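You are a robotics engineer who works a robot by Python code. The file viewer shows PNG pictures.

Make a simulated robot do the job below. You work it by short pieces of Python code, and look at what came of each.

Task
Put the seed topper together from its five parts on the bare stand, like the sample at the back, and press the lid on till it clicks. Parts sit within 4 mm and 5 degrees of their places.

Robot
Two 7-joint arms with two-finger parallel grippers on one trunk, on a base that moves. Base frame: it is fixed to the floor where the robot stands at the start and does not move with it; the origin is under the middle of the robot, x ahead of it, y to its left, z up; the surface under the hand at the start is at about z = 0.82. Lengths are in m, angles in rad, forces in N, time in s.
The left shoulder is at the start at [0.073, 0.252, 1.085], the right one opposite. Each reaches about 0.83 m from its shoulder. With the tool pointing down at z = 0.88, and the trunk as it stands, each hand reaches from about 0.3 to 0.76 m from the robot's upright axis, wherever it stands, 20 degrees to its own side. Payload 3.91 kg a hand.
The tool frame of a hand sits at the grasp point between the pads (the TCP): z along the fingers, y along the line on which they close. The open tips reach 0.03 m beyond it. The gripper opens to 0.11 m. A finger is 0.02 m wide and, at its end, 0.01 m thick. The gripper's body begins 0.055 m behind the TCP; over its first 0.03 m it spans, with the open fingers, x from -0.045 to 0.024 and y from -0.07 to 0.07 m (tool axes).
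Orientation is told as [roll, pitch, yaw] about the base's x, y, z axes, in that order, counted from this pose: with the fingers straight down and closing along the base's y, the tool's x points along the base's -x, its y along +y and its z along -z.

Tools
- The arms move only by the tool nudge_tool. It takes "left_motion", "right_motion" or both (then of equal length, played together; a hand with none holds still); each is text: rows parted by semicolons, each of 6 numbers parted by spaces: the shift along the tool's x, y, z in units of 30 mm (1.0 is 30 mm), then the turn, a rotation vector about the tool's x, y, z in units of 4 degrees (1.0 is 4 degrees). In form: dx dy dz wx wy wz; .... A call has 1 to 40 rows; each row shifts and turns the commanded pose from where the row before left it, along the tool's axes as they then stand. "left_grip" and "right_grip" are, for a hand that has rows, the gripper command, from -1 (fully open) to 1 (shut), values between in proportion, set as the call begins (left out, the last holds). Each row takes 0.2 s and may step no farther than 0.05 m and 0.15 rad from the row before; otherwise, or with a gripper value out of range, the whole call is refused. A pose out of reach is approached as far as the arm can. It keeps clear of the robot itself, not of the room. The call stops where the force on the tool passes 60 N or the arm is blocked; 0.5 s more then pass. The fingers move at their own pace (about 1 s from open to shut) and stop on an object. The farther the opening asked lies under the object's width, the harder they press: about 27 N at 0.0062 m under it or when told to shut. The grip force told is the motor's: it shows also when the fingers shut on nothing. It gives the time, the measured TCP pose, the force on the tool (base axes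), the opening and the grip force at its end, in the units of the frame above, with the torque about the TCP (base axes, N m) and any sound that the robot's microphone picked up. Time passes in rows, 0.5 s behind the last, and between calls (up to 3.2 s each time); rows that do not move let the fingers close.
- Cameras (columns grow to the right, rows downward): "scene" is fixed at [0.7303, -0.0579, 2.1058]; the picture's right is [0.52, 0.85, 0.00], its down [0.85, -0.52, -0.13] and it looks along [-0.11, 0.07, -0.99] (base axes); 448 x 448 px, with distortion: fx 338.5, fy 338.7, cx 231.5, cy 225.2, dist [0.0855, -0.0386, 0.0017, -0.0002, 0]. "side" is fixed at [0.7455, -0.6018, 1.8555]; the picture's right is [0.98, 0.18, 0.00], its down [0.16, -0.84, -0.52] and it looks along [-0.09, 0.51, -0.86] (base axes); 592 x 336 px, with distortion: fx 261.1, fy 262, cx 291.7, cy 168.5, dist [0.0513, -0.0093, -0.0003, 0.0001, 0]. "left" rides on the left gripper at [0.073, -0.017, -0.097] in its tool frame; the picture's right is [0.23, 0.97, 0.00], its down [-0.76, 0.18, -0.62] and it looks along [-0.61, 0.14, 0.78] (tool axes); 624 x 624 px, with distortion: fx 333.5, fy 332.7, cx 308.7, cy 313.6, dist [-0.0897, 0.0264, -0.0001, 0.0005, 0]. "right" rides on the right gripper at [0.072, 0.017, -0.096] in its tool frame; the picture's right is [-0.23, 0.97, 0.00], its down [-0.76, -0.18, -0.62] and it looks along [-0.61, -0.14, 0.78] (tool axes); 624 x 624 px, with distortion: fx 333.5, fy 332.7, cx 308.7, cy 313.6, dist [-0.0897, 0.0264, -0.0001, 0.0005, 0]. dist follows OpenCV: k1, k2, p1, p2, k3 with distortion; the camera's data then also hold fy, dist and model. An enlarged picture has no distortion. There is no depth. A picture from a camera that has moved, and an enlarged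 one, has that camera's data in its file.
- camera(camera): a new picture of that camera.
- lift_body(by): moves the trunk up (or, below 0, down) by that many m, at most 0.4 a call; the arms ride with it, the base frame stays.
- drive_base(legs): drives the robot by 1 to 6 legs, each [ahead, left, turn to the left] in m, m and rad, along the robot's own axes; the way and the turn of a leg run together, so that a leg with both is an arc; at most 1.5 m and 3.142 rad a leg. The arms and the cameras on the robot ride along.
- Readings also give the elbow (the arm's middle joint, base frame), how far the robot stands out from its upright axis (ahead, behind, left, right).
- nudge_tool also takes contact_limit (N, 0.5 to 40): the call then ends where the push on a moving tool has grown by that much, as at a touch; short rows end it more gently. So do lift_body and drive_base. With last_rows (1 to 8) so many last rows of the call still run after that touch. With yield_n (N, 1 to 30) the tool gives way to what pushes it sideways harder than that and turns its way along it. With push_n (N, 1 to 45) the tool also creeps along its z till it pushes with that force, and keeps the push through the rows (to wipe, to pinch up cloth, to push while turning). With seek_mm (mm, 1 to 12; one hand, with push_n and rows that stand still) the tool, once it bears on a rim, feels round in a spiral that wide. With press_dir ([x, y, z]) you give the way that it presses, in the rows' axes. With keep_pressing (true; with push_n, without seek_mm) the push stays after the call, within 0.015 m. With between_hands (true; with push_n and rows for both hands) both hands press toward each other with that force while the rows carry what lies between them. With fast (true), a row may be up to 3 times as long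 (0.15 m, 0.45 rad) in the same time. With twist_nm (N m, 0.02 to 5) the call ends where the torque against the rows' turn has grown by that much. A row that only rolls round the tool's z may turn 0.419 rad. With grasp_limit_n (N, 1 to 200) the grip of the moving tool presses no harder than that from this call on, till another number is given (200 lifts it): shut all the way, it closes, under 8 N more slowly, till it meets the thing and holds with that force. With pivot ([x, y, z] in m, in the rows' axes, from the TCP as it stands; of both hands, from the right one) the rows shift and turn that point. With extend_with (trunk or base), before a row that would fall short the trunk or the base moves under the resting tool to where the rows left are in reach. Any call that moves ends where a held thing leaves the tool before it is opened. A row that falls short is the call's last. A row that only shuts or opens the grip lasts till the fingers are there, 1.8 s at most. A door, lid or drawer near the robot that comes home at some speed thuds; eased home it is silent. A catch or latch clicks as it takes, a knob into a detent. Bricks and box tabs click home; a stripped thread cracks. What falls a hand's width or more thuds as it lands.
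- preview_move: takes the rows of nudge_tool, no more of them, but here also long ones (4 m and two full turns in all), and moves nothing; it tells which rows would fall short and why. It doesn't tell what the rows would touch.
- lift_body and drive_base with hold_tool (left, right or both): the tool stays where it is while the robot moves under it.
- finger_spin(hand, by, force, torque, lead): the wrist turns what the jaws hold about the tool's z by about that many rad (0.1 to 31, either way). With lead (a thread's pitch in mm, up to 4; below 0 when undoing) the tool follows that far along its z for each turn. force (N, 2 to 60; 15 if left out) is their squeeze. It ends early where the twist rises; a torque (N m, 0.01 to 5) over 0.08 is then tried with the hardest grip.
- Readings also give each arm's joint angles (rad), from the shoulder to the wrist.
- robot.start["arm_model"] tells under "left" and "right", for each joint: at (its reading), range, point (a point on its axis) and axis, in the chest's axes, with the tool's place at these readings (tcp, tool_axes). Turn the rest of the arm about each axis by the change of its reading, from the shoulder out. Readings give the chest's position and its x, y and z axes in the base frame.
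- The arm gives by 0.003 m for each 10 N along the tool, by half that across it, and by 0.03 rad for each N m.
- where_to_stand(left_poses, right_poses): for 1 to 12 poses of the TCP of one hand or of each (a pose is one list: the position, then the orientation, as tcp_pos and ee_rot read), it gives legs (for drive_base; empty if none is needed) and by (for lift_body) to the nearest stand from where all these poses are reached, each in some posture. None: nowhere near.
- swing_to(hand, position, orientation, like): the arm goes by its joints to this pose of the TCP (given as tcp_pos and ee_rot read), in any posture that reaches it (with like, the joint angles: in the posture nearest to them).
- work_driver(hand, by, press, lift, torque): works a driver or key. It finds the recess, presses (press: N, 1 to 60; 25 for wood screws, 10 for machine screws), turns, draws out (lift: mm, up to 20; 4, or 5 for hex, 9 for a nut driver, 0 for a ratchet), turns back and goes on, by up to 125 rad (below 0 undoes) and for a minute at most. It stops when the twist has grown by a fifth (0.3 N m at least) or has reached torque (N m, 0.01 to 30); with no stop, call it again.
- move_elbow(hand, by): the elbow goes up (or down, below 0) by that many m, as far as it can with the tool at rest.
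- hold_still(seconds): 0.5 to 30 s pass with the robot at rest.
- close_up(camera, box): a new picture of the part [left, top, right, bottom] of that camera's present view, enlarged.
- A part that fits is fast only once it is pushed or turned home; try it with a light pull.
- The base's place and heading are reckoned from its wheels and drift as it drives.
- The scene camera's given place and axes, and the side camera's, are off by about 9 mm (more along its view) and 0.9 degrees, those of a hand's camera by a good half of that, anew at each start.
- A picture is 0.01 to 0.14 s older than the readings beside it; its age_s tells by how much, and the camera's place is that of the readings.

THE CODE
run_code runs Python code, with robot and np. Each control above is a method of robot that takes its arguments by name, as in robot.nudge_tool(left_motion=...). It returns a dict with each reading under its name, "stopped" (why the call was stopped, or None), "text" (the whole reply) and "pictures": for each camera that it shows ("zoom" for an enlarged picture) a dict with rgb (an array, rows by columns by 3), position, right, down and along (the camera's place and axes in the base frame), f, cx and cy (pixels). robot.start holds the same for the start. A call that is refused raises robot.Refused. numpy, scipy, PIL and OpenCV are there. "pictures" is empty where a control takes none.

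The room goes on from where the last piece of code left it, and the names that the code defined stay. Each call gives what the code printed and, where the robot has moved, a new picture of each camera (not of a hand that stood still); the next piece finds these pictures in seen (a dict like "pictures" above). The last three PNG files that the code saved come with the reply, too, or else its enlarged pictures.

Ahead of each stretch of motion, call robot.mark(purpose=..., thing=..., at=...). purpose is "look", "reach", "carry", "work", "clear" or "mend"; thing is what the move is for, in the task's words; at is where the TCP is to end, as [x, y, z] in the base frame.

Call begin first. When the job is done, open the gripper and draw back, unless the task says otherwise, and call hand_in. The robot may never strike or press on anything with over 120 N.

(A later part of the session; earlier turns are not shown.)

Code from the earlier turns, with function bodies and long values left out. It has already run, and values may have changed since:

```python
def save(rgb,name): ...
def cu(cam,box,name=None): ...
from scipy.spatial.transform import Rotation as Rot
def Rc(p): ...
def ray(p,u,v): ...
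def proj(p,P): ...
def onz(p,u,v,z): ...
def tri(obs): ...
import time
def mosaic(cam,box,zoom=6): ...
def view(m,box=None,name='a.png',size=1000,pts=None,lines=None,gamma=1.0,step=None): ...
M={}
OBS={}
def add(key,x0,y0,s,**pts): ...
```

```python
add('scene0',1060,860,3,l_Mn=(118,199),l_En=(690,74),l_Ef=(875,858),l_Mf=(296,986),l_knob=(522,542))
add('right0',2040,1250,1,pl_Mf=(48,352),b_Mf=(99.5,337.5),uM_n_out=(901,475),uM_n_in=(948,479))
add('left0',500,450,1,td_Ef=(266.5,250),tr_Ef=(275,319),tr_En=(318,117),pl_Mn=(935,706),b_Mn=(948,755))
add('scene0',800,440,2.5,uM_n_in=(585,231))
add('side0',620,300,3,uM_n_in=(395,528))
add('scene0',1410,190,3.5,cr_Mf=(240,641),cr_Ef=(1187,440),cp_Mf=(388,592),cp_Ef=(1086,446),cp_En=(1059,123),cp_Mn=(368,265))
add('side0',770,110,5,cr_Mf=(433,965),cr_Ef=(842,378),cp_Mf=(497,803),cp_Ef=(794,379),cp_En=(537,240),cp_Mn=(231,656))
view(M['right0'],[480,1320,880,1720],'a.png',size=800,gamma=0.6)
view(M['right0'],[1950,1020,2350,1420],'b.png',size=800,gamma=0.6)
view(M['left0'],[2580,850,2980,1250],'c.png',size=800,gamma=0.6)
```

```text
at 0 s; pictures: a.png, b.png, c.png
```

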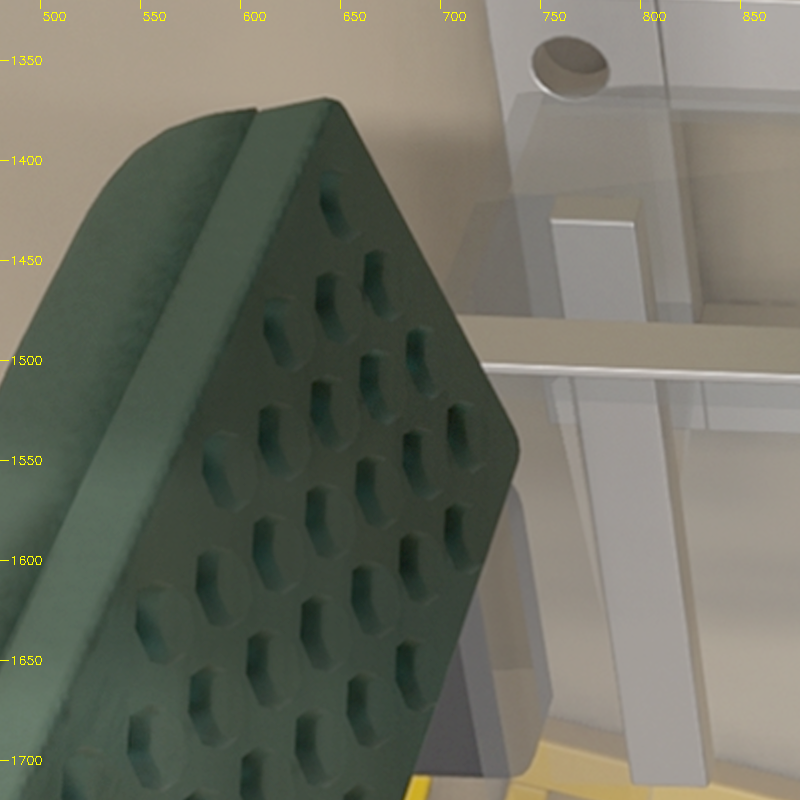

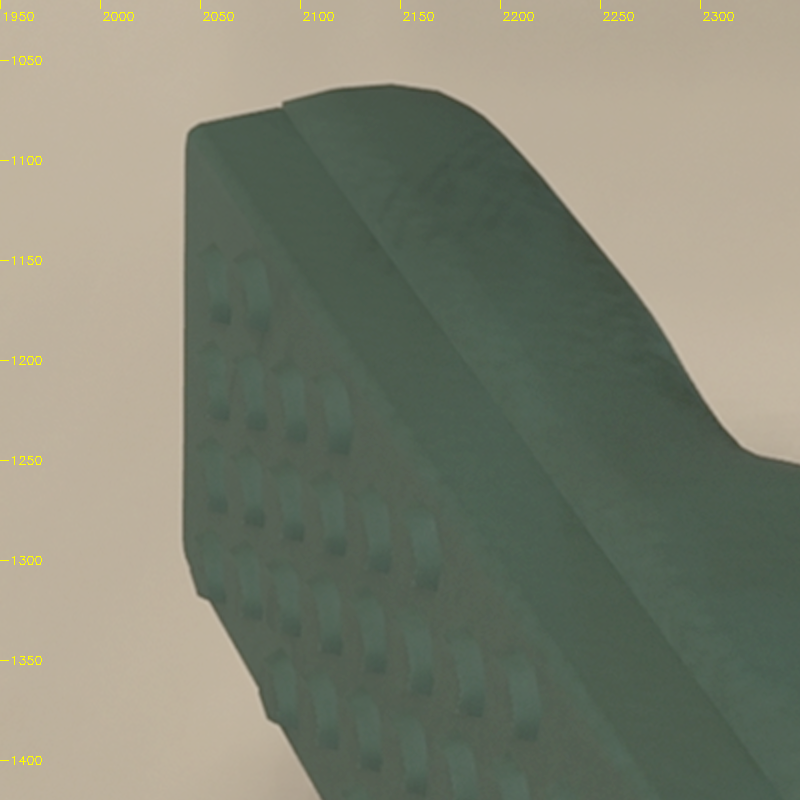

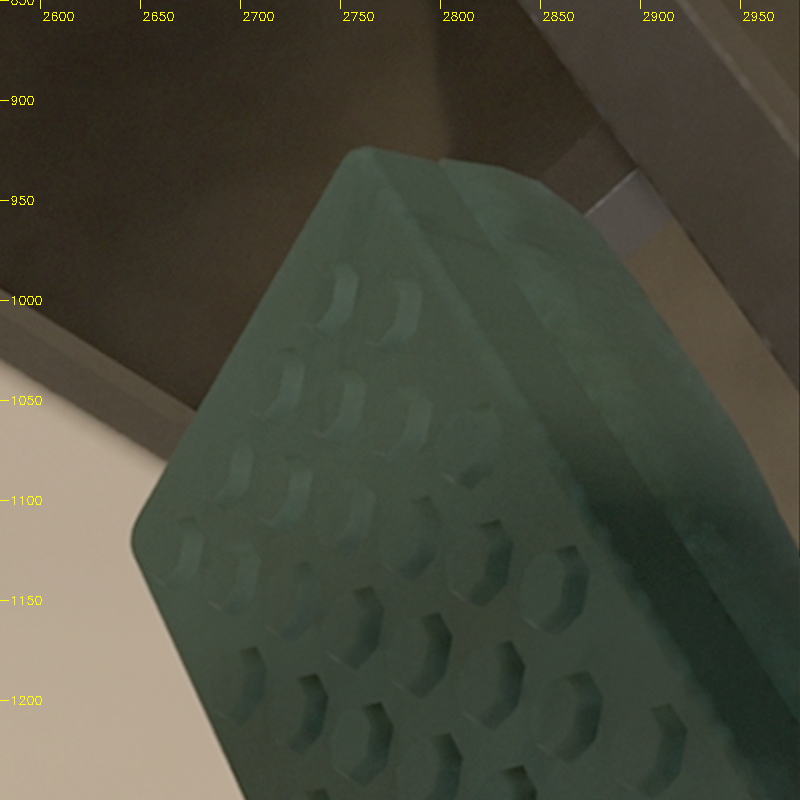

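```python
from scipy.optimize import least_squares
from scipy.sparse import lil_matrix
R0=np.diag([-1.,1.,-1.])
def Rtool(rpy): return Rot.from_euler('xyz',rpy).as_matrix()@R0
def rpy_of(R): return Rot.from_matrix(R@R0).as_euler('xyz')
def orth(R):
    u,s,vt=np.linalg.svd(R); return u@vt
st=robot.start
for h in('left','right'):
    M[h+'0']['tcp']=np.array(st[h+'_tcp_pos']);M[h+'0']['rpy']=np.array(st[h+'_ee_rot'])
    m=M[h+'0'];Rt=Rtool(m['rpy'])
    print(h,Rt.T@(m['position']-m['tcp']),(Rt.T@Rc(m)).T)
FING=[('right0',1,-1,(480+338/2,1320+95/2)),('right0',-1,-1,(480+523/2,1320+443/2)),('right0',1,1,(1950+93,1020+63)),('right0',-1,1,(1950+91.5,1020+276)),
      ('left0',1,-1,(1274,583)),('left0',-1,-1,(1267,831)),('left0',1,1,(2580+176,850+71.5)),('left0',-1,1,(2580+63.5,850+269))]
LEVEL=[['pl_Mn','pl_Mf','pl_Ef','pl_En','spl_Mn','spl_Mf','spl_En'],['b_Mn','b_Mf','b_Ef','sb_Mn','sb_Mf'],['pinM','pinE','s_pinM'],
 ['uM_n_out','uM_n_in','uM_f_out','uM_f_in','uE_n_in','uE_n_out','uE_f_in','uE_f_out','sE_n_in','sE_f_in','sM_n_out','sM_f_out'],
 ['td_Mn','td_Mf','td_En','td_Ef'],['tr_Mn','tr_Mf','tr_En','tr_Ef'],['h_rim_Mn','h_rim_En','h_rim_Mf','h_rim_Ef'],
 ['h_lM_no','h_lM_ni','h_lM_fo','h_lM_fi','h_lE_no','h_lE_ni','h_lE_fo','h_lE_fi'],['h_fl_En','h_fl_Ef','h_fl_Mn','h_fl_Mf','h_holeE','h_holeM'],['tabM','tabE'],
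 ['g_Mn','g_En','g_Mf','g_Ef'],['sl_Mn','sl_Mf','sl_En','sl_Ef'],['l_Mn','l_Mf','l_En','l_Ef'],['cr_Mf','cr_Ef'],['cp_Mf','cp_Ef','cp_En','cp_Mn']]
CAMS=['scene','side','left','right']
CORR={c:np.zeros(6) for c in CAMS}; VC={}
PTS={}
def corrected(m,corr=None,vc=None):
    c=CORR[m['cam']] if corr is None else corr
    R=orth(Rc(m)); pos=np.array(m['position'])+R@c[:3]; R2=R@Rot.from_rotvec(c[3:]).as_matrix()
    if vc is not None:
        dR=Rot.from_rotvec(vc[3:]).as_matrix(); pos=pos+vc[:3]; R2=dR@R2
    o=dict(m); o.update(position=pos,right=R2[:,0],down=R2[:,1],along=R2[:,2]); return o
def C(key): return corrected(M[key],vc=VC.get(key))
def sig(n):
    if n.startswith(('td_','b_','sb_','pin')) or 'knob' in n or 'hole' in n: return 0.4
    if n.startswith(('tr_','tab','h_rim','cr_','cp_')): return 1.5
    return 0.7
EXTRA=[]
def BA(verbose=True,vsig=(0.0005,0.0012)):
    names=list(OBS); idx={n:i for i,n in enumerate(names)}
    keys=sorted({k for n in names for k in OBS[n]}|{f[0] for f in FING}); hk=[k for k in keys if M[k]['cam'] in('left','right')]
    for n in names:
        if n not in PTS:
            ob=[(C(k),)+tuple(uv) for k,uv in OBS[n].items()]
            PTS[n]=tri(ob)[0] if len(ob)>1 else onz(*ob[0],0.83)
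    x0=np.concatenate([CORR[c] for c in CAMS]+[VC.get(k,np.zeros(6)) for k in hk]+[[0.01,0.055,0.03]]+[PTS[n] for n in names])
    byk={k:[n for n in names if k in OBS[n]] for k in keys}
    dat={k:(np.array([idx[n] for n in byk[k]],int),np.array([OBS[n][k] for n in byk[k]]).reshape(-1,2),np.array([sig(n)*(2 if k in hk else 1) for n in byk[k]])) for k in keys}
    o=24+6*len(hk)
    def res(x,det=False):
        cs={c:x[6*i:6*i+6] for i,c in enumerate(CAMS)}; vs={k:x[24+6*i:30+6*i] for i,k in enumerate(hk)}
        fg=x[o:o+3]; P=x[o+3:].reshape(-1,3); r=[]; d={}
        cm={k:corrected(M[k],cs[M[k]['cam']],vs.get(k)) for k in keys}
        for k in keys:
            I,uv,s=dat[k]
            if len(I)==0: continue
            e=proj(cm[k],P[I])-uv; r.append((e/s[:,None]).ravel()); d[k]=e
        for k,sx,sy,uv in FING:
            m=M[k]; X=m['tcp']+Rtool(m['rpy'])@(fg*[sx,sy,1]); e=proj(corrected(m,cs[m['cam']]),X)-uv; r.append(e/8.); d[(k,sx,sy)]=e
        r.append((fg-[0.01,0.0555,0.03])/[0.001,0.0007,0.002])
        for c in CAMS:
            s=np.array([.005,.005,.008,.009,.009,.009])*(1 if c in('scene','side') else 0.55); r.append(cs[c]/s)
        for k in hk: r.append(vs[k]/np.repeat(vsig,3))
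        for g in LEVEL:
            z=P[[idx[n] for n in g if n in idx],2]; r.append((z-z.mean())/0.0002)
        Pd={n:P[idx[n]] for n in names}
        for f in EXTRA: r.append(np.atleast_1d(f(Pd,cm)).ravel())
        return d if det else np.concatenate(r)
    s=least_squares(res,x0,x_scale=0.001,loss='soft_l1',f_scale=2.0,max_nfev=25)
    x=s.x
    for i,c in enumerate(CAMS): CORR[c]=x[6*i:6*i+6]
    for i,k in enumerate(hk): VC[k]=x[24+6*i:30+6*i]
    for n in names: PTS[n]=x[o+3:].reshape(-1,3)[idx[n]]
    cov=np.linalg.pinv(s.jac.T@s.jac); sd=np.sqrt(np.diag(cov))
    if verbose:
        for i,c in enumerate(CAMS): print(c,CORR[c]*1000,'sd',np.round(sd[6*i:6*i+6]*1000,1))
        for k in hk: print(k,np.round(VC[k]*1000,2))
        print('finger',x[o:o+3],'sd pinM',sd[o+3:].reshape(-1,3)[idx['pinM']]*1000)
        d=res(x,True)
        for k in keys:
            if k not in d: continue
            e=np.linalg.norm(d[k],axis=1); print(k,'rms %.2f'%np.sqrt((e**2).mean()),[(n,round(v,1)) for n,v,s_ in zip(byk[k],e,dat[k][2]) if v>2.5*s_])
        print([np.round(d[k],1) for k in d if isinstance(k,tuple)])
BA()
for n in PTS: print(n,PTS[n])
```

```text
left [ 0.0724 -0.0197 -0.0976] [[ 0.2276  0.9738 -0.0023]
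 [-0.7625  0.1767 -0.6223]
 [-0.6056  0.1434  0.7827]]
right [ 0.0715  0.0175 -0.0951] [[-0.2282  0.9736  0.0004]
 [-0.7611 -0.1781 -0.6236]
 [-0.6071 -0.1427  0.7818]]
scene [ 3.7121  1.2417  0.058  -2.3438 -3.9821 -7.3187] sd [3.1 2.7 5.2 1.8 2.2 3.2]
side [ 5.4217 -5.4784  5.7763 -0.9724 -2.7809  2.8468] sd [2.8 2.9 5.1 1.6 2.3 3.1]
left [-2.8601  2.181  -1.4003  5.6165  1.3463 -9.9631] sd [0.8 1.3 2.1 3.9 4.1 3.1]
right [ -4.1459  -7.498  -14.4184   8.5065  -4.7469  -2.9024] sd [0.6 1.3 2.2 3.3 2.6 2.6]
left0 [-0.54  0.3  -0.02 -1.48  2.45  4.26]
right0 [-0.32  4.21 -0.23  0.    3.83  0.45]
finger [0.0098 0.0562 0.0314] sd pinM [ 2.755   3.5776 17.1962]
left0 rms 2.59 []
right0 rms 2.13 [('uM_n_out', np.float64(6.1)), ('uM_n_in', np.float64(5.8))]
scene0 rms 0.96 [('b_Mn', np.float64(1.0)), ('pinM', np.float64(1.4)), ('uM_n_out', np.float64(1.8)), ('uM_base_f', np.float64(1.8)), ('h_fl_En', np.float64(1.8)), ('l_knob', np.float64(1.0))]
side0 rms 3.11 [('pl_Ef', np.float64(2.7)), ('b_Ef', np.float64(2.2)), ('pinM', np.float64(13.5)), ('pinE', np.float64(12.0)), ('uM_base_f', np.float64(2.7)), ('h_fl_En', np.float64(14.4)), ('s_pinM', np.float64(4.2)), ('l_Mn', np.float64(2.3)), ('l_knob', np.float64(1.8)), ('cr_Mf', np.float64(3.9)), ('cp_Mf', np.float64(4.5))]
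[array([-7.1, -1.9]), array([-6.3,  0.9]), array([-4.6,  2.6]), array([-4.4,  5.9]), array([-1. ,  4.7]), array([-1. ,  1.9]), array([-3.9,  0.1]), array([-4.3, -0.5])]
pl_Mn [0.6162 0.0382 0.8281]
pl_Mf [0.7178 0.0028 0.8279]
pl_Ef [0.8191 0.2964 0.828 ]
pl_En [0.7176 0.3325 0.828 ]
b_Mn [0.629  0.0436 0.8321]
b_Mf [0.7112 0.0151 0.8318]
b_Ef [0.8065 0.2914 0.8318]
pinM [0.6815 0.1376 0.9478]
pinE [0.7856 0.2899 0.9459]
uM_n_out [0.6691 0.1327 0.951 ]
uM_f_out [0.7364 0.1086 0.9507]
uM_f_in [0.7399 0.1185 0.9507]
uE_n_in [0.7262 0.2989 0.9506]
uE_n_out [0.7296 0.3088 0.9506]
uE_f_in [0.7939 0.2752 0.9506]
uE_f_out [0.7972 0.2851 0.9506]
sE_n_in [0.7513 0.2903 0.9506]
sE_f_in [0.7686 0.284  0.9506]
sM_n_out [0.6911 0.1246 0.9507]
sM_f_out [0.7139 0.1165 0.9507]
uM_base_f [0.735  0.1108 0.8203]
td_Mn [ 0.4476 -0.2506  0.8275]
td_Mf [ 0.484  -0.2607  0.8273]
td_En [ 0.4859 -0.1114  0.8272]
td_Ef [ 0.5223 -0.1214  0.8269]
tr_Mn [ 0.4376 -0.2555  0.8391]
tr_Mf [ 0.4909 -0.2707  0.839 ]
tr_En [ 0.4801 -0.1011  0.839 ]
tr_Ef [ 0.5331 -0.1159  0.839 ]
h_rim_Mn [ 0.5263 -0.3078  0.9305]
h_rim_En [ 0.5689 -0.1576  0.9305]
h_rim_Mf [ 0.6385 -0.3398  0.9305]
h_rim_Ef [ 0.6812 -0.1897  0.9305]
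h_lM_no [ 0.5402 -0.3085  0.8872]
h_lM_ni [ 0.5427 -0.2997  0.8871]
h_lM_fo [ 0.6253 -0.333   0.8871]
h_lM_fi [ 0.6278 -0.3241  0.8871]
h_lE_ni [ 0.5786 -0.1732  0.887 ]
h_lE_no [ 0.5813 -0.1646  0.887 ]
h_lE_fi [ 0.6638 -0.1978  0.8869]
h_lE_fo [ 0.6662 -0.1889  0.8869]
h_fl_En [ 0.5946 -0.1465  0.8282]
h_fl_Ef [ 0.6627 -0.1653  0.8282]
h_fl_Mn [ 0.5421 -0.3321  0.8283]
h_fl_Mf [ 0.61   -0.3517  0.8283]
h_holeE [ 0.6494 -0.1713  0.8283]
tabM [ 0.5778 -0.3381  0.9135]
tabE [ 0.629  -0.1592  0.9135]
h_holeM [ 0.5557 -0.3261  0.8283]
g_knob [ 0.7378 -0.4032  0.8506]
sb_Mn [ 0.7943 -0.3279  0.8319]
spl_Mn [ 0.7813 -0.3336  0.8281]
g_Mn [ 0.6464 -0.4068  0.8261]
g_En [ 0.7052 -0.3179  0.8261]
g_Mf [ 0.7697 -0.4883  0.8261]
g_Ef [ 0.8285 -0.3995  0.8261]
spl_Mf [ 0.883  -0.3684  0.828 ]
spl_En [ 0.883  -0.0392  0.828 ]
sb_Mf [ 0.8767 -0.3566  0.8318]
sl_Mn [ 0.817  -0.2197  1.0636]
sl_Mf [ 0.9306 -0.2591  1.0636]
sl_En [ 0.8691 -0.0686  1.0635]
sl_Ef [ 0.9825 -0.1079  1.0635]
sl_knob [ 0.8998 -0.164   1.0883]
s_pinM [ 0.8577 -0.2001  0.8785]
l_En [0.9342 0.1845 0.8221]
l_Ef [1.0858 0.1314 0.8221]
l_Mn [0.895  0.0698 0.8221]
l_knob [0.9904 0.1004 0.8483]
l_Mf [1.0471 0.0166 0.8221]
uM_n_in [0.6726 0.1425 0.9509]
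cr_Mf [0.7241 0.4687 0.8106]
cr_Ef [0.7828 0.6398 0.8106]
cp_Mf [0.7308 0.488  0.8324]
cp_Ef [0.7733 0.6117 0.8324]
cp_En [0.7208 0.6418 0.8324]
cp_Mn [0.6781 0.5186 0.8324]
at 0 s; pictures: none, as the robot has not moved
```

```python
del OBS['h_fl_En']['side0']
PTS['s_pinM']=onz(C('side0'),*OBS['s_pinM']['side0'],0.965)
import inspect
_ls=least_squares
def least_squares(f,x0,**k):
    s=_ls(f,x0,method='lm',x_scale=0.001) 
    return _ls(f,s.x,x_scale='jac',loss='soft_l1',f_scale=2.0,max_nfev=30)
t=time.time();BA();print(time.time()-t)
for n in PTS: print(n,PTS[n])
```

```text
scene [  0.1041  -1.6518  -5.783  -11.5172  -0.2585  -4.9089] sd [2.6 2.4 4.7 1.6 2.  2.9]
side [-2.0228 -0.0353 -5.1733 -0.9238  9.5211 -1.3084] sd [2.5 2.2 4.3 1.3 2.1 2.7]
left [ -2.2972   1.5132   1.3867   0.5698  -2.5107 -11.7988] sd [0.7 1.2 2.  3.  3.3 2.6]
right [ -4.8791  -7.4829 -11.7496   6.1953  -2.5118   2.0046] sd [0.5 1.1 2.1 2.1 2.4 2.4]
left0 [ 0.07 -0.1  -0.01 -0.41 -0.05  0.19]
right0 [-0.04  0.1  -0.03  0.21  0.2  -0.09]
finger [0.0096 0.055  0.0306] sd pinM [2.5506 1.4521 2.8378]
left0 rms 1.27 []
right0 rms 0.67 []
scene0 rms 0.39 []
side0 rms 0.47 []
[array([-2.5, -0.8]), array([-1.4,  1.5]), array([-0.4, -2.4]), array([-0.1,  0.4]), array([-0.7,  2.2]), array([-0.1, -0.6]), array([ 1.5, -0.4]), array([ 0.1, -1. ])]
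1.5062499046325684
pl_Mn [0.6242 0.0353 0.825 ]
pl_Mf [ 0.7268 -0.0007  0.825 ]
pl_Ef [0.8296 0.295  0.825 ]
pl_En [0.7273 0.3307 0.825 ]
b_Mn [0.637  0.0407 0.8293]
b_Mf [0.72   0.0117 0.8294]
b_Ef [0.8168 0.2897 0.8293]
pinM [0.6896 0.1305 0.968 ]
pinE [0.7929 0.2805 0.968 ]
uM_n_out [0.6762 0.1288 0.9523]
uM_f_out [0.7443 0.1049 0.9523]
uM_f_in [0.7478 0.1148 0.9522]
uE_n_in [0.7345 0.296  0.9522]
uE_n_out [0.738  0.3059 0.9522]
uE_f_in [0.8025 0.2723 0.9522]
uE_f_out [0.8059 0.2823 0.9522]
sE_n_in [0.7598 0.2874 0.9523]
sE_f_in [0.7771 0.2812 0.9522]
sM_n_out [0.6987 0.1209 0.9523]
sM_f_out [0.7217 0.1128 0.9523]
uM_base_f [0.7441 0.1053 0.8268]
td_Mn [ 0.4534 -0.2557  0.8219]
td_Mf [ 0.49   -0.2659  0.8219]
td_En [ 0.4925 -0.1152  0.8219]
td_Ef [ 0.5292 -0.1255  0.8218]
tr_Mn [ 0.4432 -0.2607  0.8325]
tr_Mf [ 0.497  -0.2762  0.8325]
tr_En [ 0.4869 -0.1049  0.8325]
tr_Ef [ 0.5405 -0.1201  0.8325]
h_rim_Mn [ 0.5316 -0.3135  0.927 ]
h_rim_En [ 0.5751 -0.1623  0.927 ]
h_rim_Mf [ 0.6446 -0.3462  0.927 ]
h_rim_Ef [ 0.6884 -0.1949  0.927 ]
h_lM_no [ 0.5459 -0.3143  0.8833]
h_lM_ni [ 0.5484 -0.3054  0.8832]
h_lM_fo [ 0.6317 -0.3393  0.8833]
h_lM_fi [ 0.6342 -0.3303  0.8833]
h_lE_ni [ 0.5852 -0.178   0.8833]
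h_lE_no [ 0.5879 -0.1693  0.8833]
h_lE_fi [ 0.6711 -0.203   0.8832]
h_lE_fo [ 0.6736 -0.194   0.8832]
h_fl_En [ 0.6028 -0.1505  0.8231]
h_fl_Ef [ 0.671  -0.1703  0.8231]
h_fl_Mn [ 0.5484 -0.3382  0.8232]
h_fl_Mf [ 0.6167 -0.3581  0.8231]
h_holeE [ 0.657  -0.1764  0.8231]
tabM [ 0.5837 -0.3442  0.9109]
tabE [ 0.6356 -0.164   0.9108]
h_holeM [ 0.5622 -0.3322  0.8231]
g_knob [ 0.7453 -0.4104  0.847 ]
sb_Mn [ 0.8026 -0.3345  0.8292]
spl_Mn [ 0.7897 -0.3402  0.825 ]
g_Mn [ 0.6535 -0.4137  0.8225]
g_En [ 0.7129 -0.3242  0.8225]
g_Mf [ 0.7776 -0.4964  0.8225]
g_Ef [ 0.8373 -0.407   0.8225]
spl_Mf [ 0.8924 -0.3757  0.825 ]
spl_En [ 0.893  -0.0439  0.825 ]
sb_Mf [ 0.8859 -0.3636  0.8293]
sl_Mn [ 0.8233 -0.2254  1.065 ]
sl_Mf [ 0.9377 -0.2653  1.0651]
sl_En [ 0.8763 -0.073   1.0649]
sl_Ef [ 0.9907 -0.1128  1.065 ]
sl_knob [ 0.9068 -0.1692  1.0891]
s_pinM [ 0.8553 -0.245   0.968 ]
l_En [0.9441 0.1794 0.8282]
l_Ef [1.0964 0.1262 0.8282]
l_Mn [0.9044 0.0646 0.8282]
l_knob [1.0004 0.0956 0.8526]
l_Mf [1.0566 0.0115 0.8282]
uM_n_in [0.6798 0.1387 0.9522]
cr_Mf [0.7344 0.4596 0.8242]
cr_Ef [0.7932 0.6296 0.8242]
cp_Mf [0.7408 0.479  0.8459]
cp_Ef [0.7835 0.6018 0.8458]
cp_En [0.7314 0.6313 0.8458]
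cp_Mn [0.6885 0.5089 0.8458]
at 0 s; pictures: none, as the robot has not moved
```

```python
S,D,Rr,L=C('scene0'),C('side0'),C('right0'),C('left0')
zt=0.817
s0=2063/1200; s1=1658/1200
for nm,(u,v) in dict(fl=(1148,17),fr=(22,255),br=(120,843)).items(): print(nm,onz(S,u*s0,v*s0,zt))
for nm,(u,v) in dict(fl=(636,19),fr=(37,785),br=(680,1175),bl=(1077,175)).items(): print(nm,onz(D,u*s1,v*s1,zt))
print('feet',onz(S,231*s0,181*s0,0.05),onz(S,268*s0,160*s0,0.05),onz(S,338*s0,120*s0,0.05),onz(S,376*s0,96*s0,0.05))
def T2(a,b): 
    X,e=tri([(S,800+a[0]/2.5,440+a[1]/2.5),(D,620+b[0]/3,300+b[1]/3)]); return X,e
def stand_frame():
    d=(PTS['pl_Ef']-PTS['pl_Mf'])+(PTS['pl_En']-PTS['pl_Mn'])+(PTS['uE_n_in']-PTS['uM_n_in'])+(PTS['uE_f_in']-PTS['uM_f_in']); d[2]=0; u=d/np.linalg.norm(d); n=np.array([u[1],-u[0],0])
    c=np.mean([PTS[k] for k in ['pinM','pinE','pinM','pinE','uM_n_out','uM_n_in','uM_f_out','uM_f_in','uE_n_in','uE_n_out','uE_f_in','uE_f_out']],0); c[2]=0
    return c,np.array([n,u,[0,0,1]]).T
SC,SR=stand_frame(); print(SC,np.degrees(np.arctan2(SR[1,0],SR[0,0])))
loc=lambda X:(np.asarray(X)-SC)@SR
for k in PTS:
    if k[0] in 'pbu' or k[:2] in('sE','sM'): print(k,loc(PTS[k])*1000)
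for nm,a,b in [('ledgeE n tip',(1157,167),(664,335)),('ledgeE f tip',(1217,401),(855,414)),('stop f top outer tip',(1227,428),(881,409)),('stop f top inner tip',(1223,412),(868,403)),('stop n outer',(1156,139),(640,306)),('stop n inner',(1160,153),(654,312)),('slotE n',(1283,225),(780,220)),('slotE f',(1296,277),(823,238)),('slotM n',(552,367),(464,681)),('slotM f',(568,441),(531,712))]:
    X,e=T2(a,b); print(nm,loc(X)*1000,np.round(e,4))
r=robot.camera(camera='side'); p=cu('side',[40,60,340,280],'a.png')
p=cu('scene',[0,0,330,260],'b.png')
```

```text
fl [0.7106 0.869  0.817 ]
fr [ 0.2914 -0.3543  0.817 ]
br [ 0.8904 -0.5649  0.817 ]
fl [0.7099 0.8695 0.817 ]
fr [ 0.2853 -0.3574  0.817 ]
br [ 0.9038 -0.5639  0.817 ]
bl [1.3135 0.6588 0.817 ]
feet [ 0.1065 -0.149   0.05  ] [ 0.1074 -0.0738  0.05  ] [0.1087 0.0698 0.05  ] [0.1058 0.1503 0.05  ]
[0.7412 0.2055 0.    ] -19.193893155396463
pl_Mn [ -54.4797 -199.1845  825.0329]
pl_Mf [  54.1775 -199.4045  825.0132]
pl_Ef [ 54.1175 113.5899 825.0276]
pl_En [-54.2762 113.6532 825.0244]
b_Mn [ -44.2234 -189.913   829.3128]
b_Mf [  43.6734 -189.9442  829.3806]
b_Ef [ 43.738  104.3986 829.3498]
pinM [-24.0837 -87.7472 968.0208]
pinE [ 24.2129  87.8636 967.9836]
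uM_n_out [-36.1937 -93.8012 952.2578]
uM_f_out [ 36.0325 -93.9759 952.2597]
uM_f_in [ 36.0449 -83.4445 952.2237]
uE_n_in [-36.0283  83.3142 952.2488]
uE_n_out [-35.99    93.8241 952.2126]
uE_f_in [ 35.9667  83.3145 952.2341]
uE_f_out [ 35.8726  93.793  952.2137]
sE_n_in [ -9.3542  83.4986 952.2514]
sE_f_in [  9.0753  83.3013 952.2417]
sM_n_out [-12.2838 -93.8011 952.2584]
sM_f_out [ 12.0895 -93.9216 952.2554]
uM_base_f [ 35.6917 -93.6605 826.8286]
uM_n_in [-35.9631 -83.2572 952.1738]
ledgeE n tip [-29.0633  68.2902 877.8855] [0.0006 0.0006]
ledgeE f tip [ 29.0987  68.8173 878.2132] [0.0001 0.0001]
stop f top outer tip [ 36.2193  67.7511 885.4687] [0.0001 0.0001]
stop f top inner tip [ 32.3096  67.6628 885.7443] [0. 0.]
stop n outer [-35.8127  67.0122 886.9155] [0.0002 0.0002]
stop n inner [-32.0431  67.4475 886.238 ] [0.0001 0.0001]
slotE n [ -6.1905  82.3812 922.2902] [0.0002 0.0002]
slotE f [  6.399   82.5327 922.0343] [0.0002 0.0002]
slotM n [ -9.5048 -92.5783 917.6347] [0. 0.]
slotM f [  8.7497 -92.4428 916.8045] [0.0005 0.0005]
at 0 s; pictures: a.png, b.png
```

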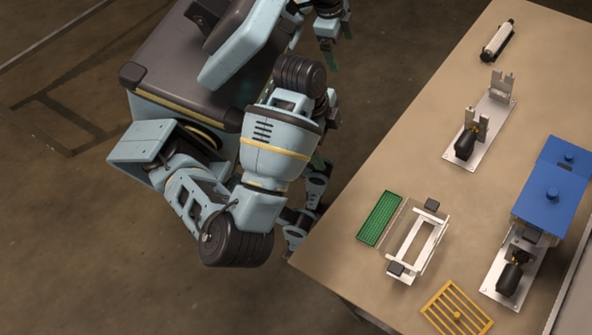

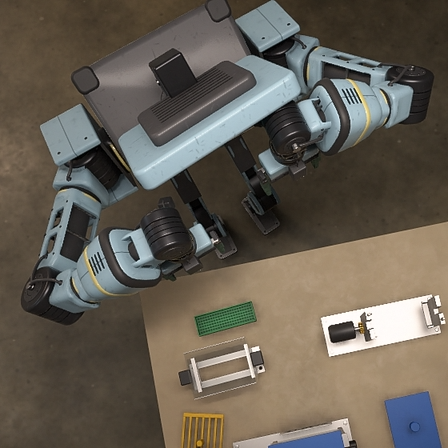

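```python
d2r=np.pi/180
def dense(W,blend=0.04):
    W=[np.array(w,float) for w in W]; P=[W[0]]
    bl=np.broadcast_to(blend,(len(W),))
    for i in range(1,len(W)-1):
        a,b,c=W[i-1],W[i],W[i+1]; la=np.linalg.norm((b-a)[:3]); lc=np.linalg.norm((c-b)[:3])
        fa=min(0.5 if i>1 else 0.95,bl[i]/max(la,1e-9)); fc=min(0.5 if i<len(W)-2 else 0.95,bl[i]/max(lc,1e-9))
        s=b+(a-b)*fa; e=b+(c-b)*fc; q=P[-1]
        P+= [q+(s-q)*t for t in np.linspace(0,1,30)[1:]]
        P+= [(1-t)**2*s+2*t*(1-t)*b+t*t*e for t in np.linspace(0,1,30)[1:]]
    q=P[-1]; P+=[q+(W[-1]-q)*t for t in np.linspace(0,1,30)[1:]]
    return np.array(P)
def timed(P,v=0.035,w=0.11,n=None,acc=2.5):
    d=np.diff(P,axis=0); c=np.maximum(np.linalg.norm(d[:,:3],axis=1)/v,np.linalg.norm(d[:,3:],axis=1)/w)+1e-12
    s=np.r_[0,np.cumsum(c)]
    if n is None: n=max(2,int(np.ceil(s[-1]+acc)))
    a=min(acc,n/2); tt=np.linspace(0,n,n*50+1); vel=np.minimum(1,np.minimum(tt,n-tt)/a); pos=np.r_[0,np.cumsum((vel[1:]+vel[:-1])/2)]; pos=pos/pos[-1]*s[-1]
    q=pos[::50]; return np.stack([np.interp(q,s,P[:,k]) for k in range(6)],1)
def rows_of(Q):
    out=[]
    for a,b in zip(Q[:-1],Q[1:]):
        Ra,Rb=Rtool(a[3:]),Rtool(b[3:])
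        out.append(np.r_[Ra.T@(np.array(b[:3])-a[:3])/0.03,Rot.from_matrix(Ra.T@Rb).as_rotvec()/(4*d2r)])
    return '; '.join(' '.join('%.5f'%x for x in r) for r in out)
CMD={h:np.r_[st[h+'_tcp_pos'],0,0,0] for h in('left','right')}
TH=np.arctan2(SR[1,0],SR[0,0])
def P6(p,z,yaw): return np.array([p[0],p[1],z,0,0,yaw])
def rel(q,B):
    c,s=np.cos(B[2]),np.sin(B[2]); d=q[:2]-B[:2]
    return np.array([c*d[0]+s*d[1],-s*d[0]+c*d[1],q[2],q[3],q[4],q[5]-B[2]])
nn,uu=SR[:,0],SR[:,1]
trayc=np.mean([PTS[k] for k in ['td_Mn','td_Mf','td_En','td_Ef']],0)
rollc=np.mean([PTS[k] for k in ['cp_Mf','cp_Ef','cp_En','cp_Mn']],0)
Y=TH-np.pi/2
seqR=[('hover',P6(SC,1.04,Y)),('trayset',P6(SC,0.91,Y)),('up',P6(SC,1.04,Y)),('tabM up',P6(PTS['tabM'],1.04,Y)),('tabM',P6(PTS['tabM'],0.915,Y)),('tabM up',P6(PTS['tabM'],1.09,Y)),('tabM set up',P6(SC-0.094*uu,1.09,Y)),('tabM set',P6(SC-0.094*uu,1.05,Y)),
  ('grate up',P6(PTS['g_knob'],1.0,Y+75.5*d2r)),('grate',P6(PTS['g_knob'],0.855,Y+75.5*d2r)),('grate up',P6(PTS['g_knob'],1.0,Y+75.5*d2r)),('g over',P6(SC,1.13,Y)),('g set',P6(SC,1.055,Y))]
seqL=[('roll up',P6(rollc,1.0,Y)),('roll',P6(rollc,0.86,Y)),('roll up',P6(rollc,1.02,Y)),('roll over',P6(SC,1.02,Y)),('roll set',P6(SC,0.94,Y)),('tabE up',P6(PTS['tabE'],1.04,Y)),('tabE',P6(PTS['tabE'],0.915,Y)),('tabE up',P6(PTS['tabE'],1.09,Y)),('tabE set up',P6(SC+0.094*uu,1.09,Y)),('tabE set',P6(SC+0.094*uu,1.05,Y)),
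  ('lid up',P6(PTS['l_knob'],0.95,TH)),('lid',P6(PTS['l_knob'],0.86,TH)),('l over',P6(SC,1.13,Y)),('l set',P6(SC,1.095,Y))]
def test(B,h,seq):
    Q=[CMD[h]]+[rel(q,B) for _,q in seq]
    o='left' if h=='right' else 'right'
    park=CMD[o]+[0,0.3 if o=='left' else -0.3,0,0,0,0]
    r=robot.preview_move(**{h+'_motion':rows_of(Q),o+'_motion':rows_of([CMD[o]]+[park]*len(seq))}); return r
B=np.r_[(0.22*nn+0.25*uu)[:2],-24*d2r]; print(B)
for h,seq in(('right',seqR),('left',seqL)):
    print([ (i+1,n) for i,(n,_) in enumerate(seq)]); r=test(B,h,seq); print(r)
```

```text
[ 0.29    0.1638 -0.4189]
[(1, 'hover'), (2, 'trayset'), (3, 'up'), (4, 'tabM up'), (5, 'tabM'), (6, 'tabM up'), (7, 'tabM set up'), (8, 'tabM set'), (9, 'grate up'), (10, 'grate'), (11, 'grate up'), (12, 'g over'), (13, 'g set')]
{'stopped': None, 'text': "left hand would fall short: row 1, 2, 3, 4, 5, 6, 7, 8, 9, 10, 11, 12, 13 (row 1: joint 1, 6 at its end (1 is at the shoulder); short by 0.067 m and 0.0 rad; another posture of the arm reaches the last pose; with extend_with the robot looks for a place from which the rows are in reach)\nright hand would fall short: row 1, 2, 3, 4, 12, 13 (row 1: the arm would meet the robot's body; short by 0.087 m and 0.332 rad; no clear posture reaches the last pose from here; it does with the base 0.071 m ahead and 0.071 to the left and the trunk moved by 0.15; with extend_with the robot looks for a place from which the rows are in reach)", 'left hand would fall short': 'row 1, 2, 3, 4, 5, 6, 7, 8, 9, 10, 11, 12, 13 (row 1: joint 1, 6 at its end (1 is at the shoulder); short by 0.067 m and 0.0 rad; another posture of the arm reaches the last pose; with extend_with the robot looks for a place from which the rows are in reach)', 'right hand would fall short': "row 1, 2, 3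, 4, 12, 13 (row 1: the arm would meet the robot's body; short by 0.087 m and 0.332 rad; no clear posture reaches the last pose from here; it does with the base 0.071 m ahead and 0.071 to the left and the trunk moved by 0.15; with extend_with the robot looks for a place from which the rows are in reach)", 'pictures': {}}
[(1, 'roll up'), (2, 'roll'), (3, 'roll up'), (4, 'roll over'), (5, 'roll set'), (6, 'tabE up'), (7, 'tabE'), (8, 'tabE up'), (9, 'tabE set up'), (10, 'tabE set'), (11, 'lid up'), (12, 'lid'), (13, 'l over'), (14, 'l set')]
{'stopped': None, 'text': "left hand would fall short: row 6, 7, 8 (row 6: the arm would meet the robot's body; short by 0.024 m and 0.0 rad; another posture of the arm reaches the last pose; with extend_with the robot looks for a place from which the rows are in reach)\nright hand would fall short: row 1, 2, 3, 4, 5, 6, 7, 8, 9, 10, 11, 12, 13, 14 (row 1: joint 1, 6 at its end (1 is at the shoulder); short by 0.04 m and 0.0 rad; another posture of the arm reaches the last pose; with extend_with the robot looks for a place from which the rows are in reach)", 'left hand would fall short': "row 6, 7, 8 (row 6: the arm would meet the robot's body; short by 0.024 m and 0.0 rad; another posture of the arm reaches the last pose; with extend_with the robot looks for a place from which the rows are in reach)", 'right hand would fall short': 'row 1, 2, 3, 4, 5, 6, 7, 8, 9, 10, 11, 12, 13, 14 (row 1: joint 1, 6 at its end (1 is at the shoulder); short by 0.04 m and 0.0 rad; another posture of the arm reaches the last pose; with extend_with the robot looks for a place from which the rows are in reach)', 'pictures': {}}
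at 0 s; pictures: scene, side
```

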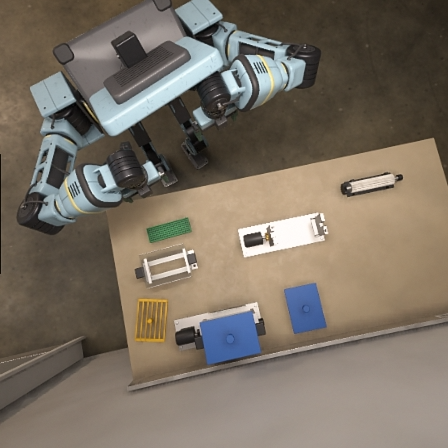

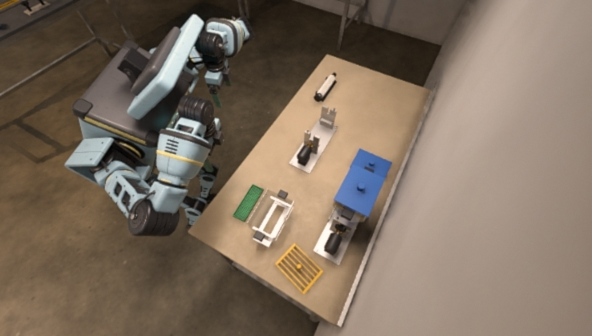

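```python
def ok(h,q):
    o='left' if h=='right' else 'right'
    park=np.array([0.42,0.45 if o=='left' else -0.45,1.0,0,0,0])
    mid=np.array([0.48,-0.15 if h=='right' else 0.15,1.04,0,0,q[5]/2])
    r=robot.preview_move(**{h+'_motion':rows_of([CMD[h],mid,q]),o+'_motion':rows_of([CMD[o],park,park])})
    t=r.get(h+' hand would fall short')
    if t is None: return '.'
    return 'B' if 'body' in t else 'J' if 'joint' in t else 'r'
t=time.time()
ys=np.arange(-0.6,0.31,0.05)
for h,sg in(('right',1),('left',-1)):
  for z in (0.87,1.04,1.13):
    print(h,z,'y (toward other side) from -0.6 to 0.3')
    for x in np.arange(0.35,0.71,0.05):
        print('%.2f'%x,''.join(('|' if abs(y)<1e-6 else '')+ok(h,np.array([x,sg*y,z,0,0,-1.5])) for y in ys))
  if time.time()-t>100: break
print(time.time()-t)
```

```text
right 0.87 y (toward other side) from -0.6 to 0.3
0.35 ............|....BBB
0.40 ............|....BBB
0.45 ............|....BBB
0.50 ............|...BBBB
0.55 ............|...BBBB
0.60 ............|..BBBBB
0.65 rr..........|.BBBBBB
0.70 rrrr......rr|rrBBBBB
right 1.04 y (toward other side) from -0.6 to 0.3
0.35 ............|...BBBB
0.40 ............|...BBBB
0.45 ............|...BBBB
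0.50 ............|...BBBB
0.55 ............|..BBBBB
0.60 r...........|..BBBBB
0.65 rr..........|rBBBBBB
0.70 rrrrrrr.rrrr|rBBBBBB
right 1.13 y (toward other side) from -0.6 to 0.3
0.35 JJJJJ......B|...BBBB
0.40 JJJJ........|...BBBB
0.45 JJ..........|...BBBB
0.50 ............|..BBBBB
0.55 ............|..BBBBB
0.60 rr..........|.BBBBBB
0.65 rrrr.......B|rBBBBBB
0.70 rrrrrrrrrrrr|rBBBBBB
191.42134928703308
at 0 s; pictures: scene, side
```

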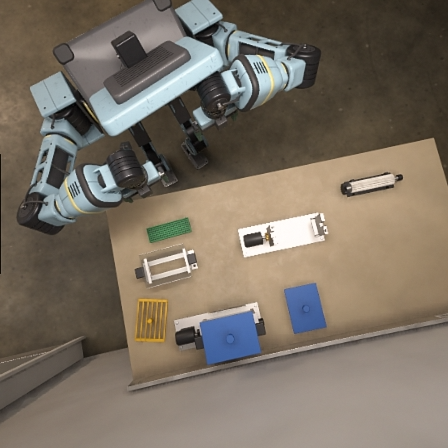

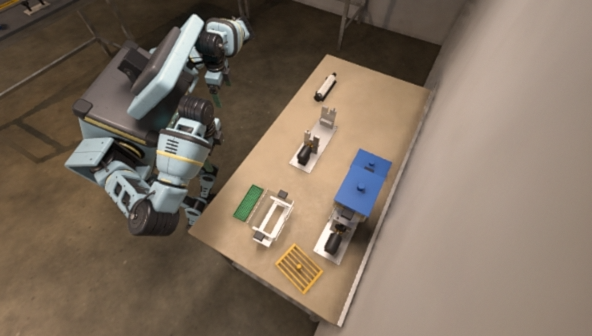

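```python
M['sideR']=mosaic('side',[55,10,260,250],zoom=4); M['sceneR']=mosaic('scene',[20,0,250,200],zoom=4)
print(view(M['sideR'],None,'a.png',size=M['sideR']['rgb'].shape[0],gamma=0.6),view(M['sceneR'],None,'b.png',size=M['sceneR']['rgb'].shape[1],gamma=0.6))
for poses in ([[1.0,0.096,0.86,0,0,TH]],[[1.1,0.06,0.86,0,0,TH]],[[1.25,0.0,0.9,0,0,TH]]):
    print(robot.where_to_stand(left_poses=poses)['text'])
```

```text
1.0 1.0
legs: [[0.3, 0.0, 0.0], [0.0, 0.0, -0.524]]
by: 0.0
legs: [[0.375, 0.15, 0.0], [0.0, 0.0, -1.047]]
by: 0.1
legs: None
by: None
at 0 s; pictures: scene, side, a.png, b.png
```

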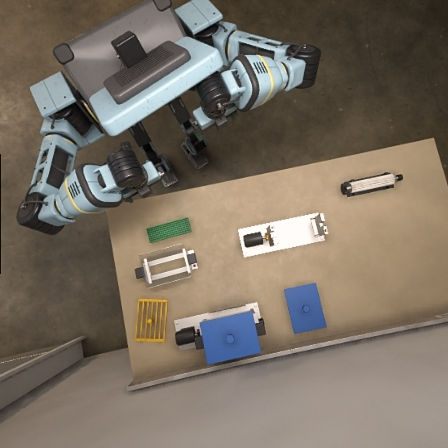

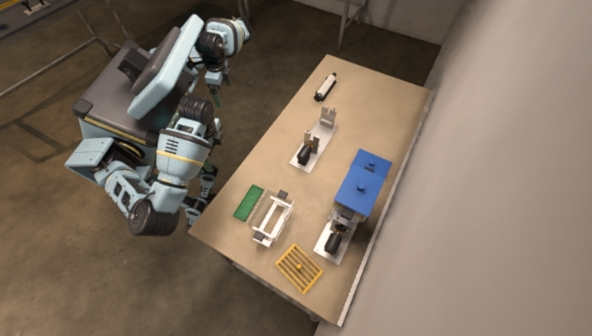

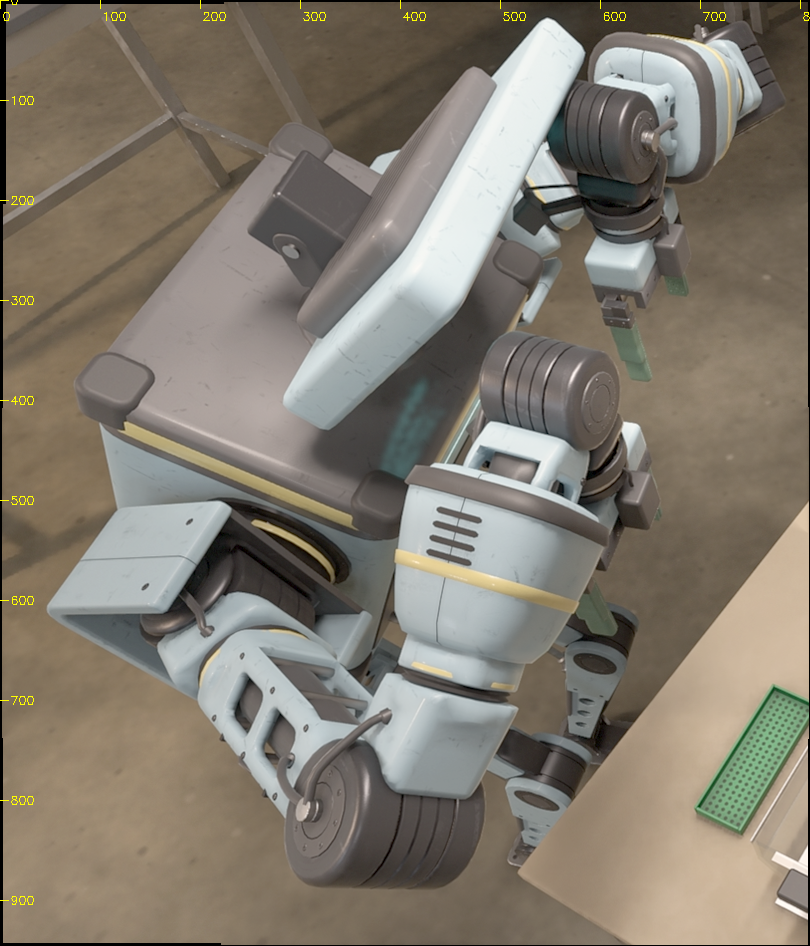

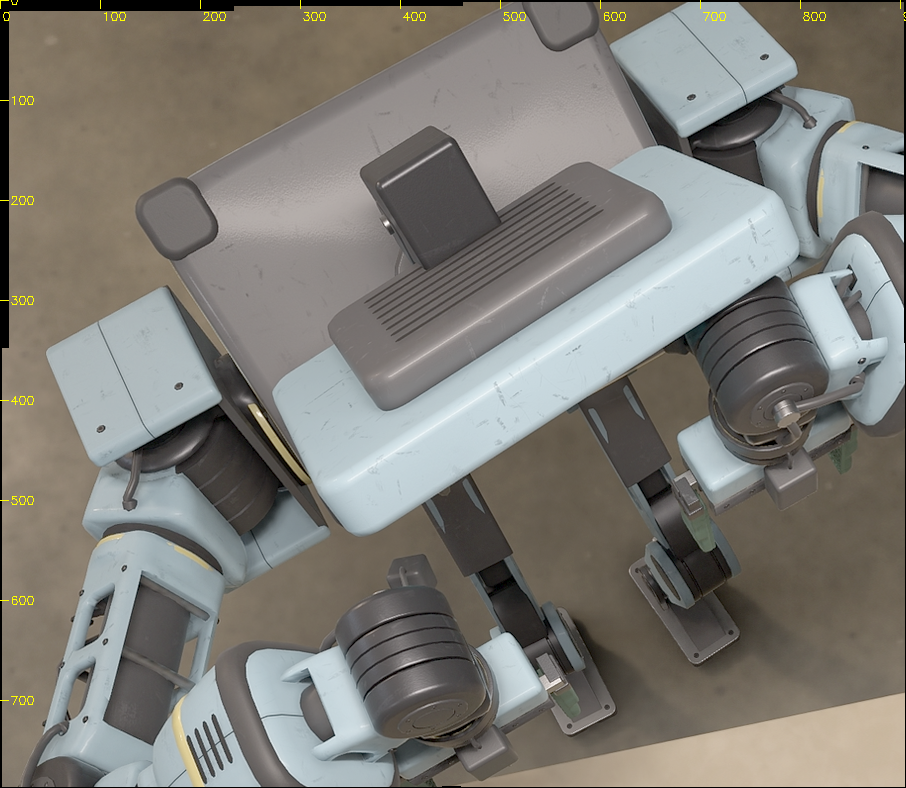

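```python
M['sideG']=mosaic('side',[170,45,269,115]); M['sceneG']=mosaic('scene',[175,75,250,150])
def toolbox_lines(m,tcp,rpy,lo,hi,col=(255,0,255)):
    R=Rtool(rpy); cs=[np.array([x,y,z]) for x in(lo[0],hi[0]) for y in(lo[1],hi[1]) for z in(lo[2],hi[2])]
    q=[proj(m,tcp+R@c) for c in cs]
    return [(q[i],q[j],col) for i in range(8) for j in range(i) if bin(i^j).count('1')==1]
for k,nm in(('sideG','a.png'),('sceneG','b.png')):
    m=C(k); tcp=np.array([0.3456,0.119,1.1438])
    ls=toolbox_lines(m,tcp,[0,0,0],(-0.045,-0.07,-0.085),(0.024,0.07,-0.055))+toolbox_lines(m,tcp,[0,0,0],(-0.01,-0.065,0.0),(0.01,-0.055,0.03),(0,255,255))+toolbox_lines(m,tcp,[0,0,0],(-0.01,0.055,0.0),(0.01,0.065,0.03),(0,255,255))
    c=proj(m,tcp+[0,0,0.06]); view(m,[int(c[0])-170,int(c[1])-170,int(c[0])+170,int(c[1])+170],nm,size=1020,lines=ls,gamma=0.7)
```

```text
at 0 s; pictures: a.png, b.png
```

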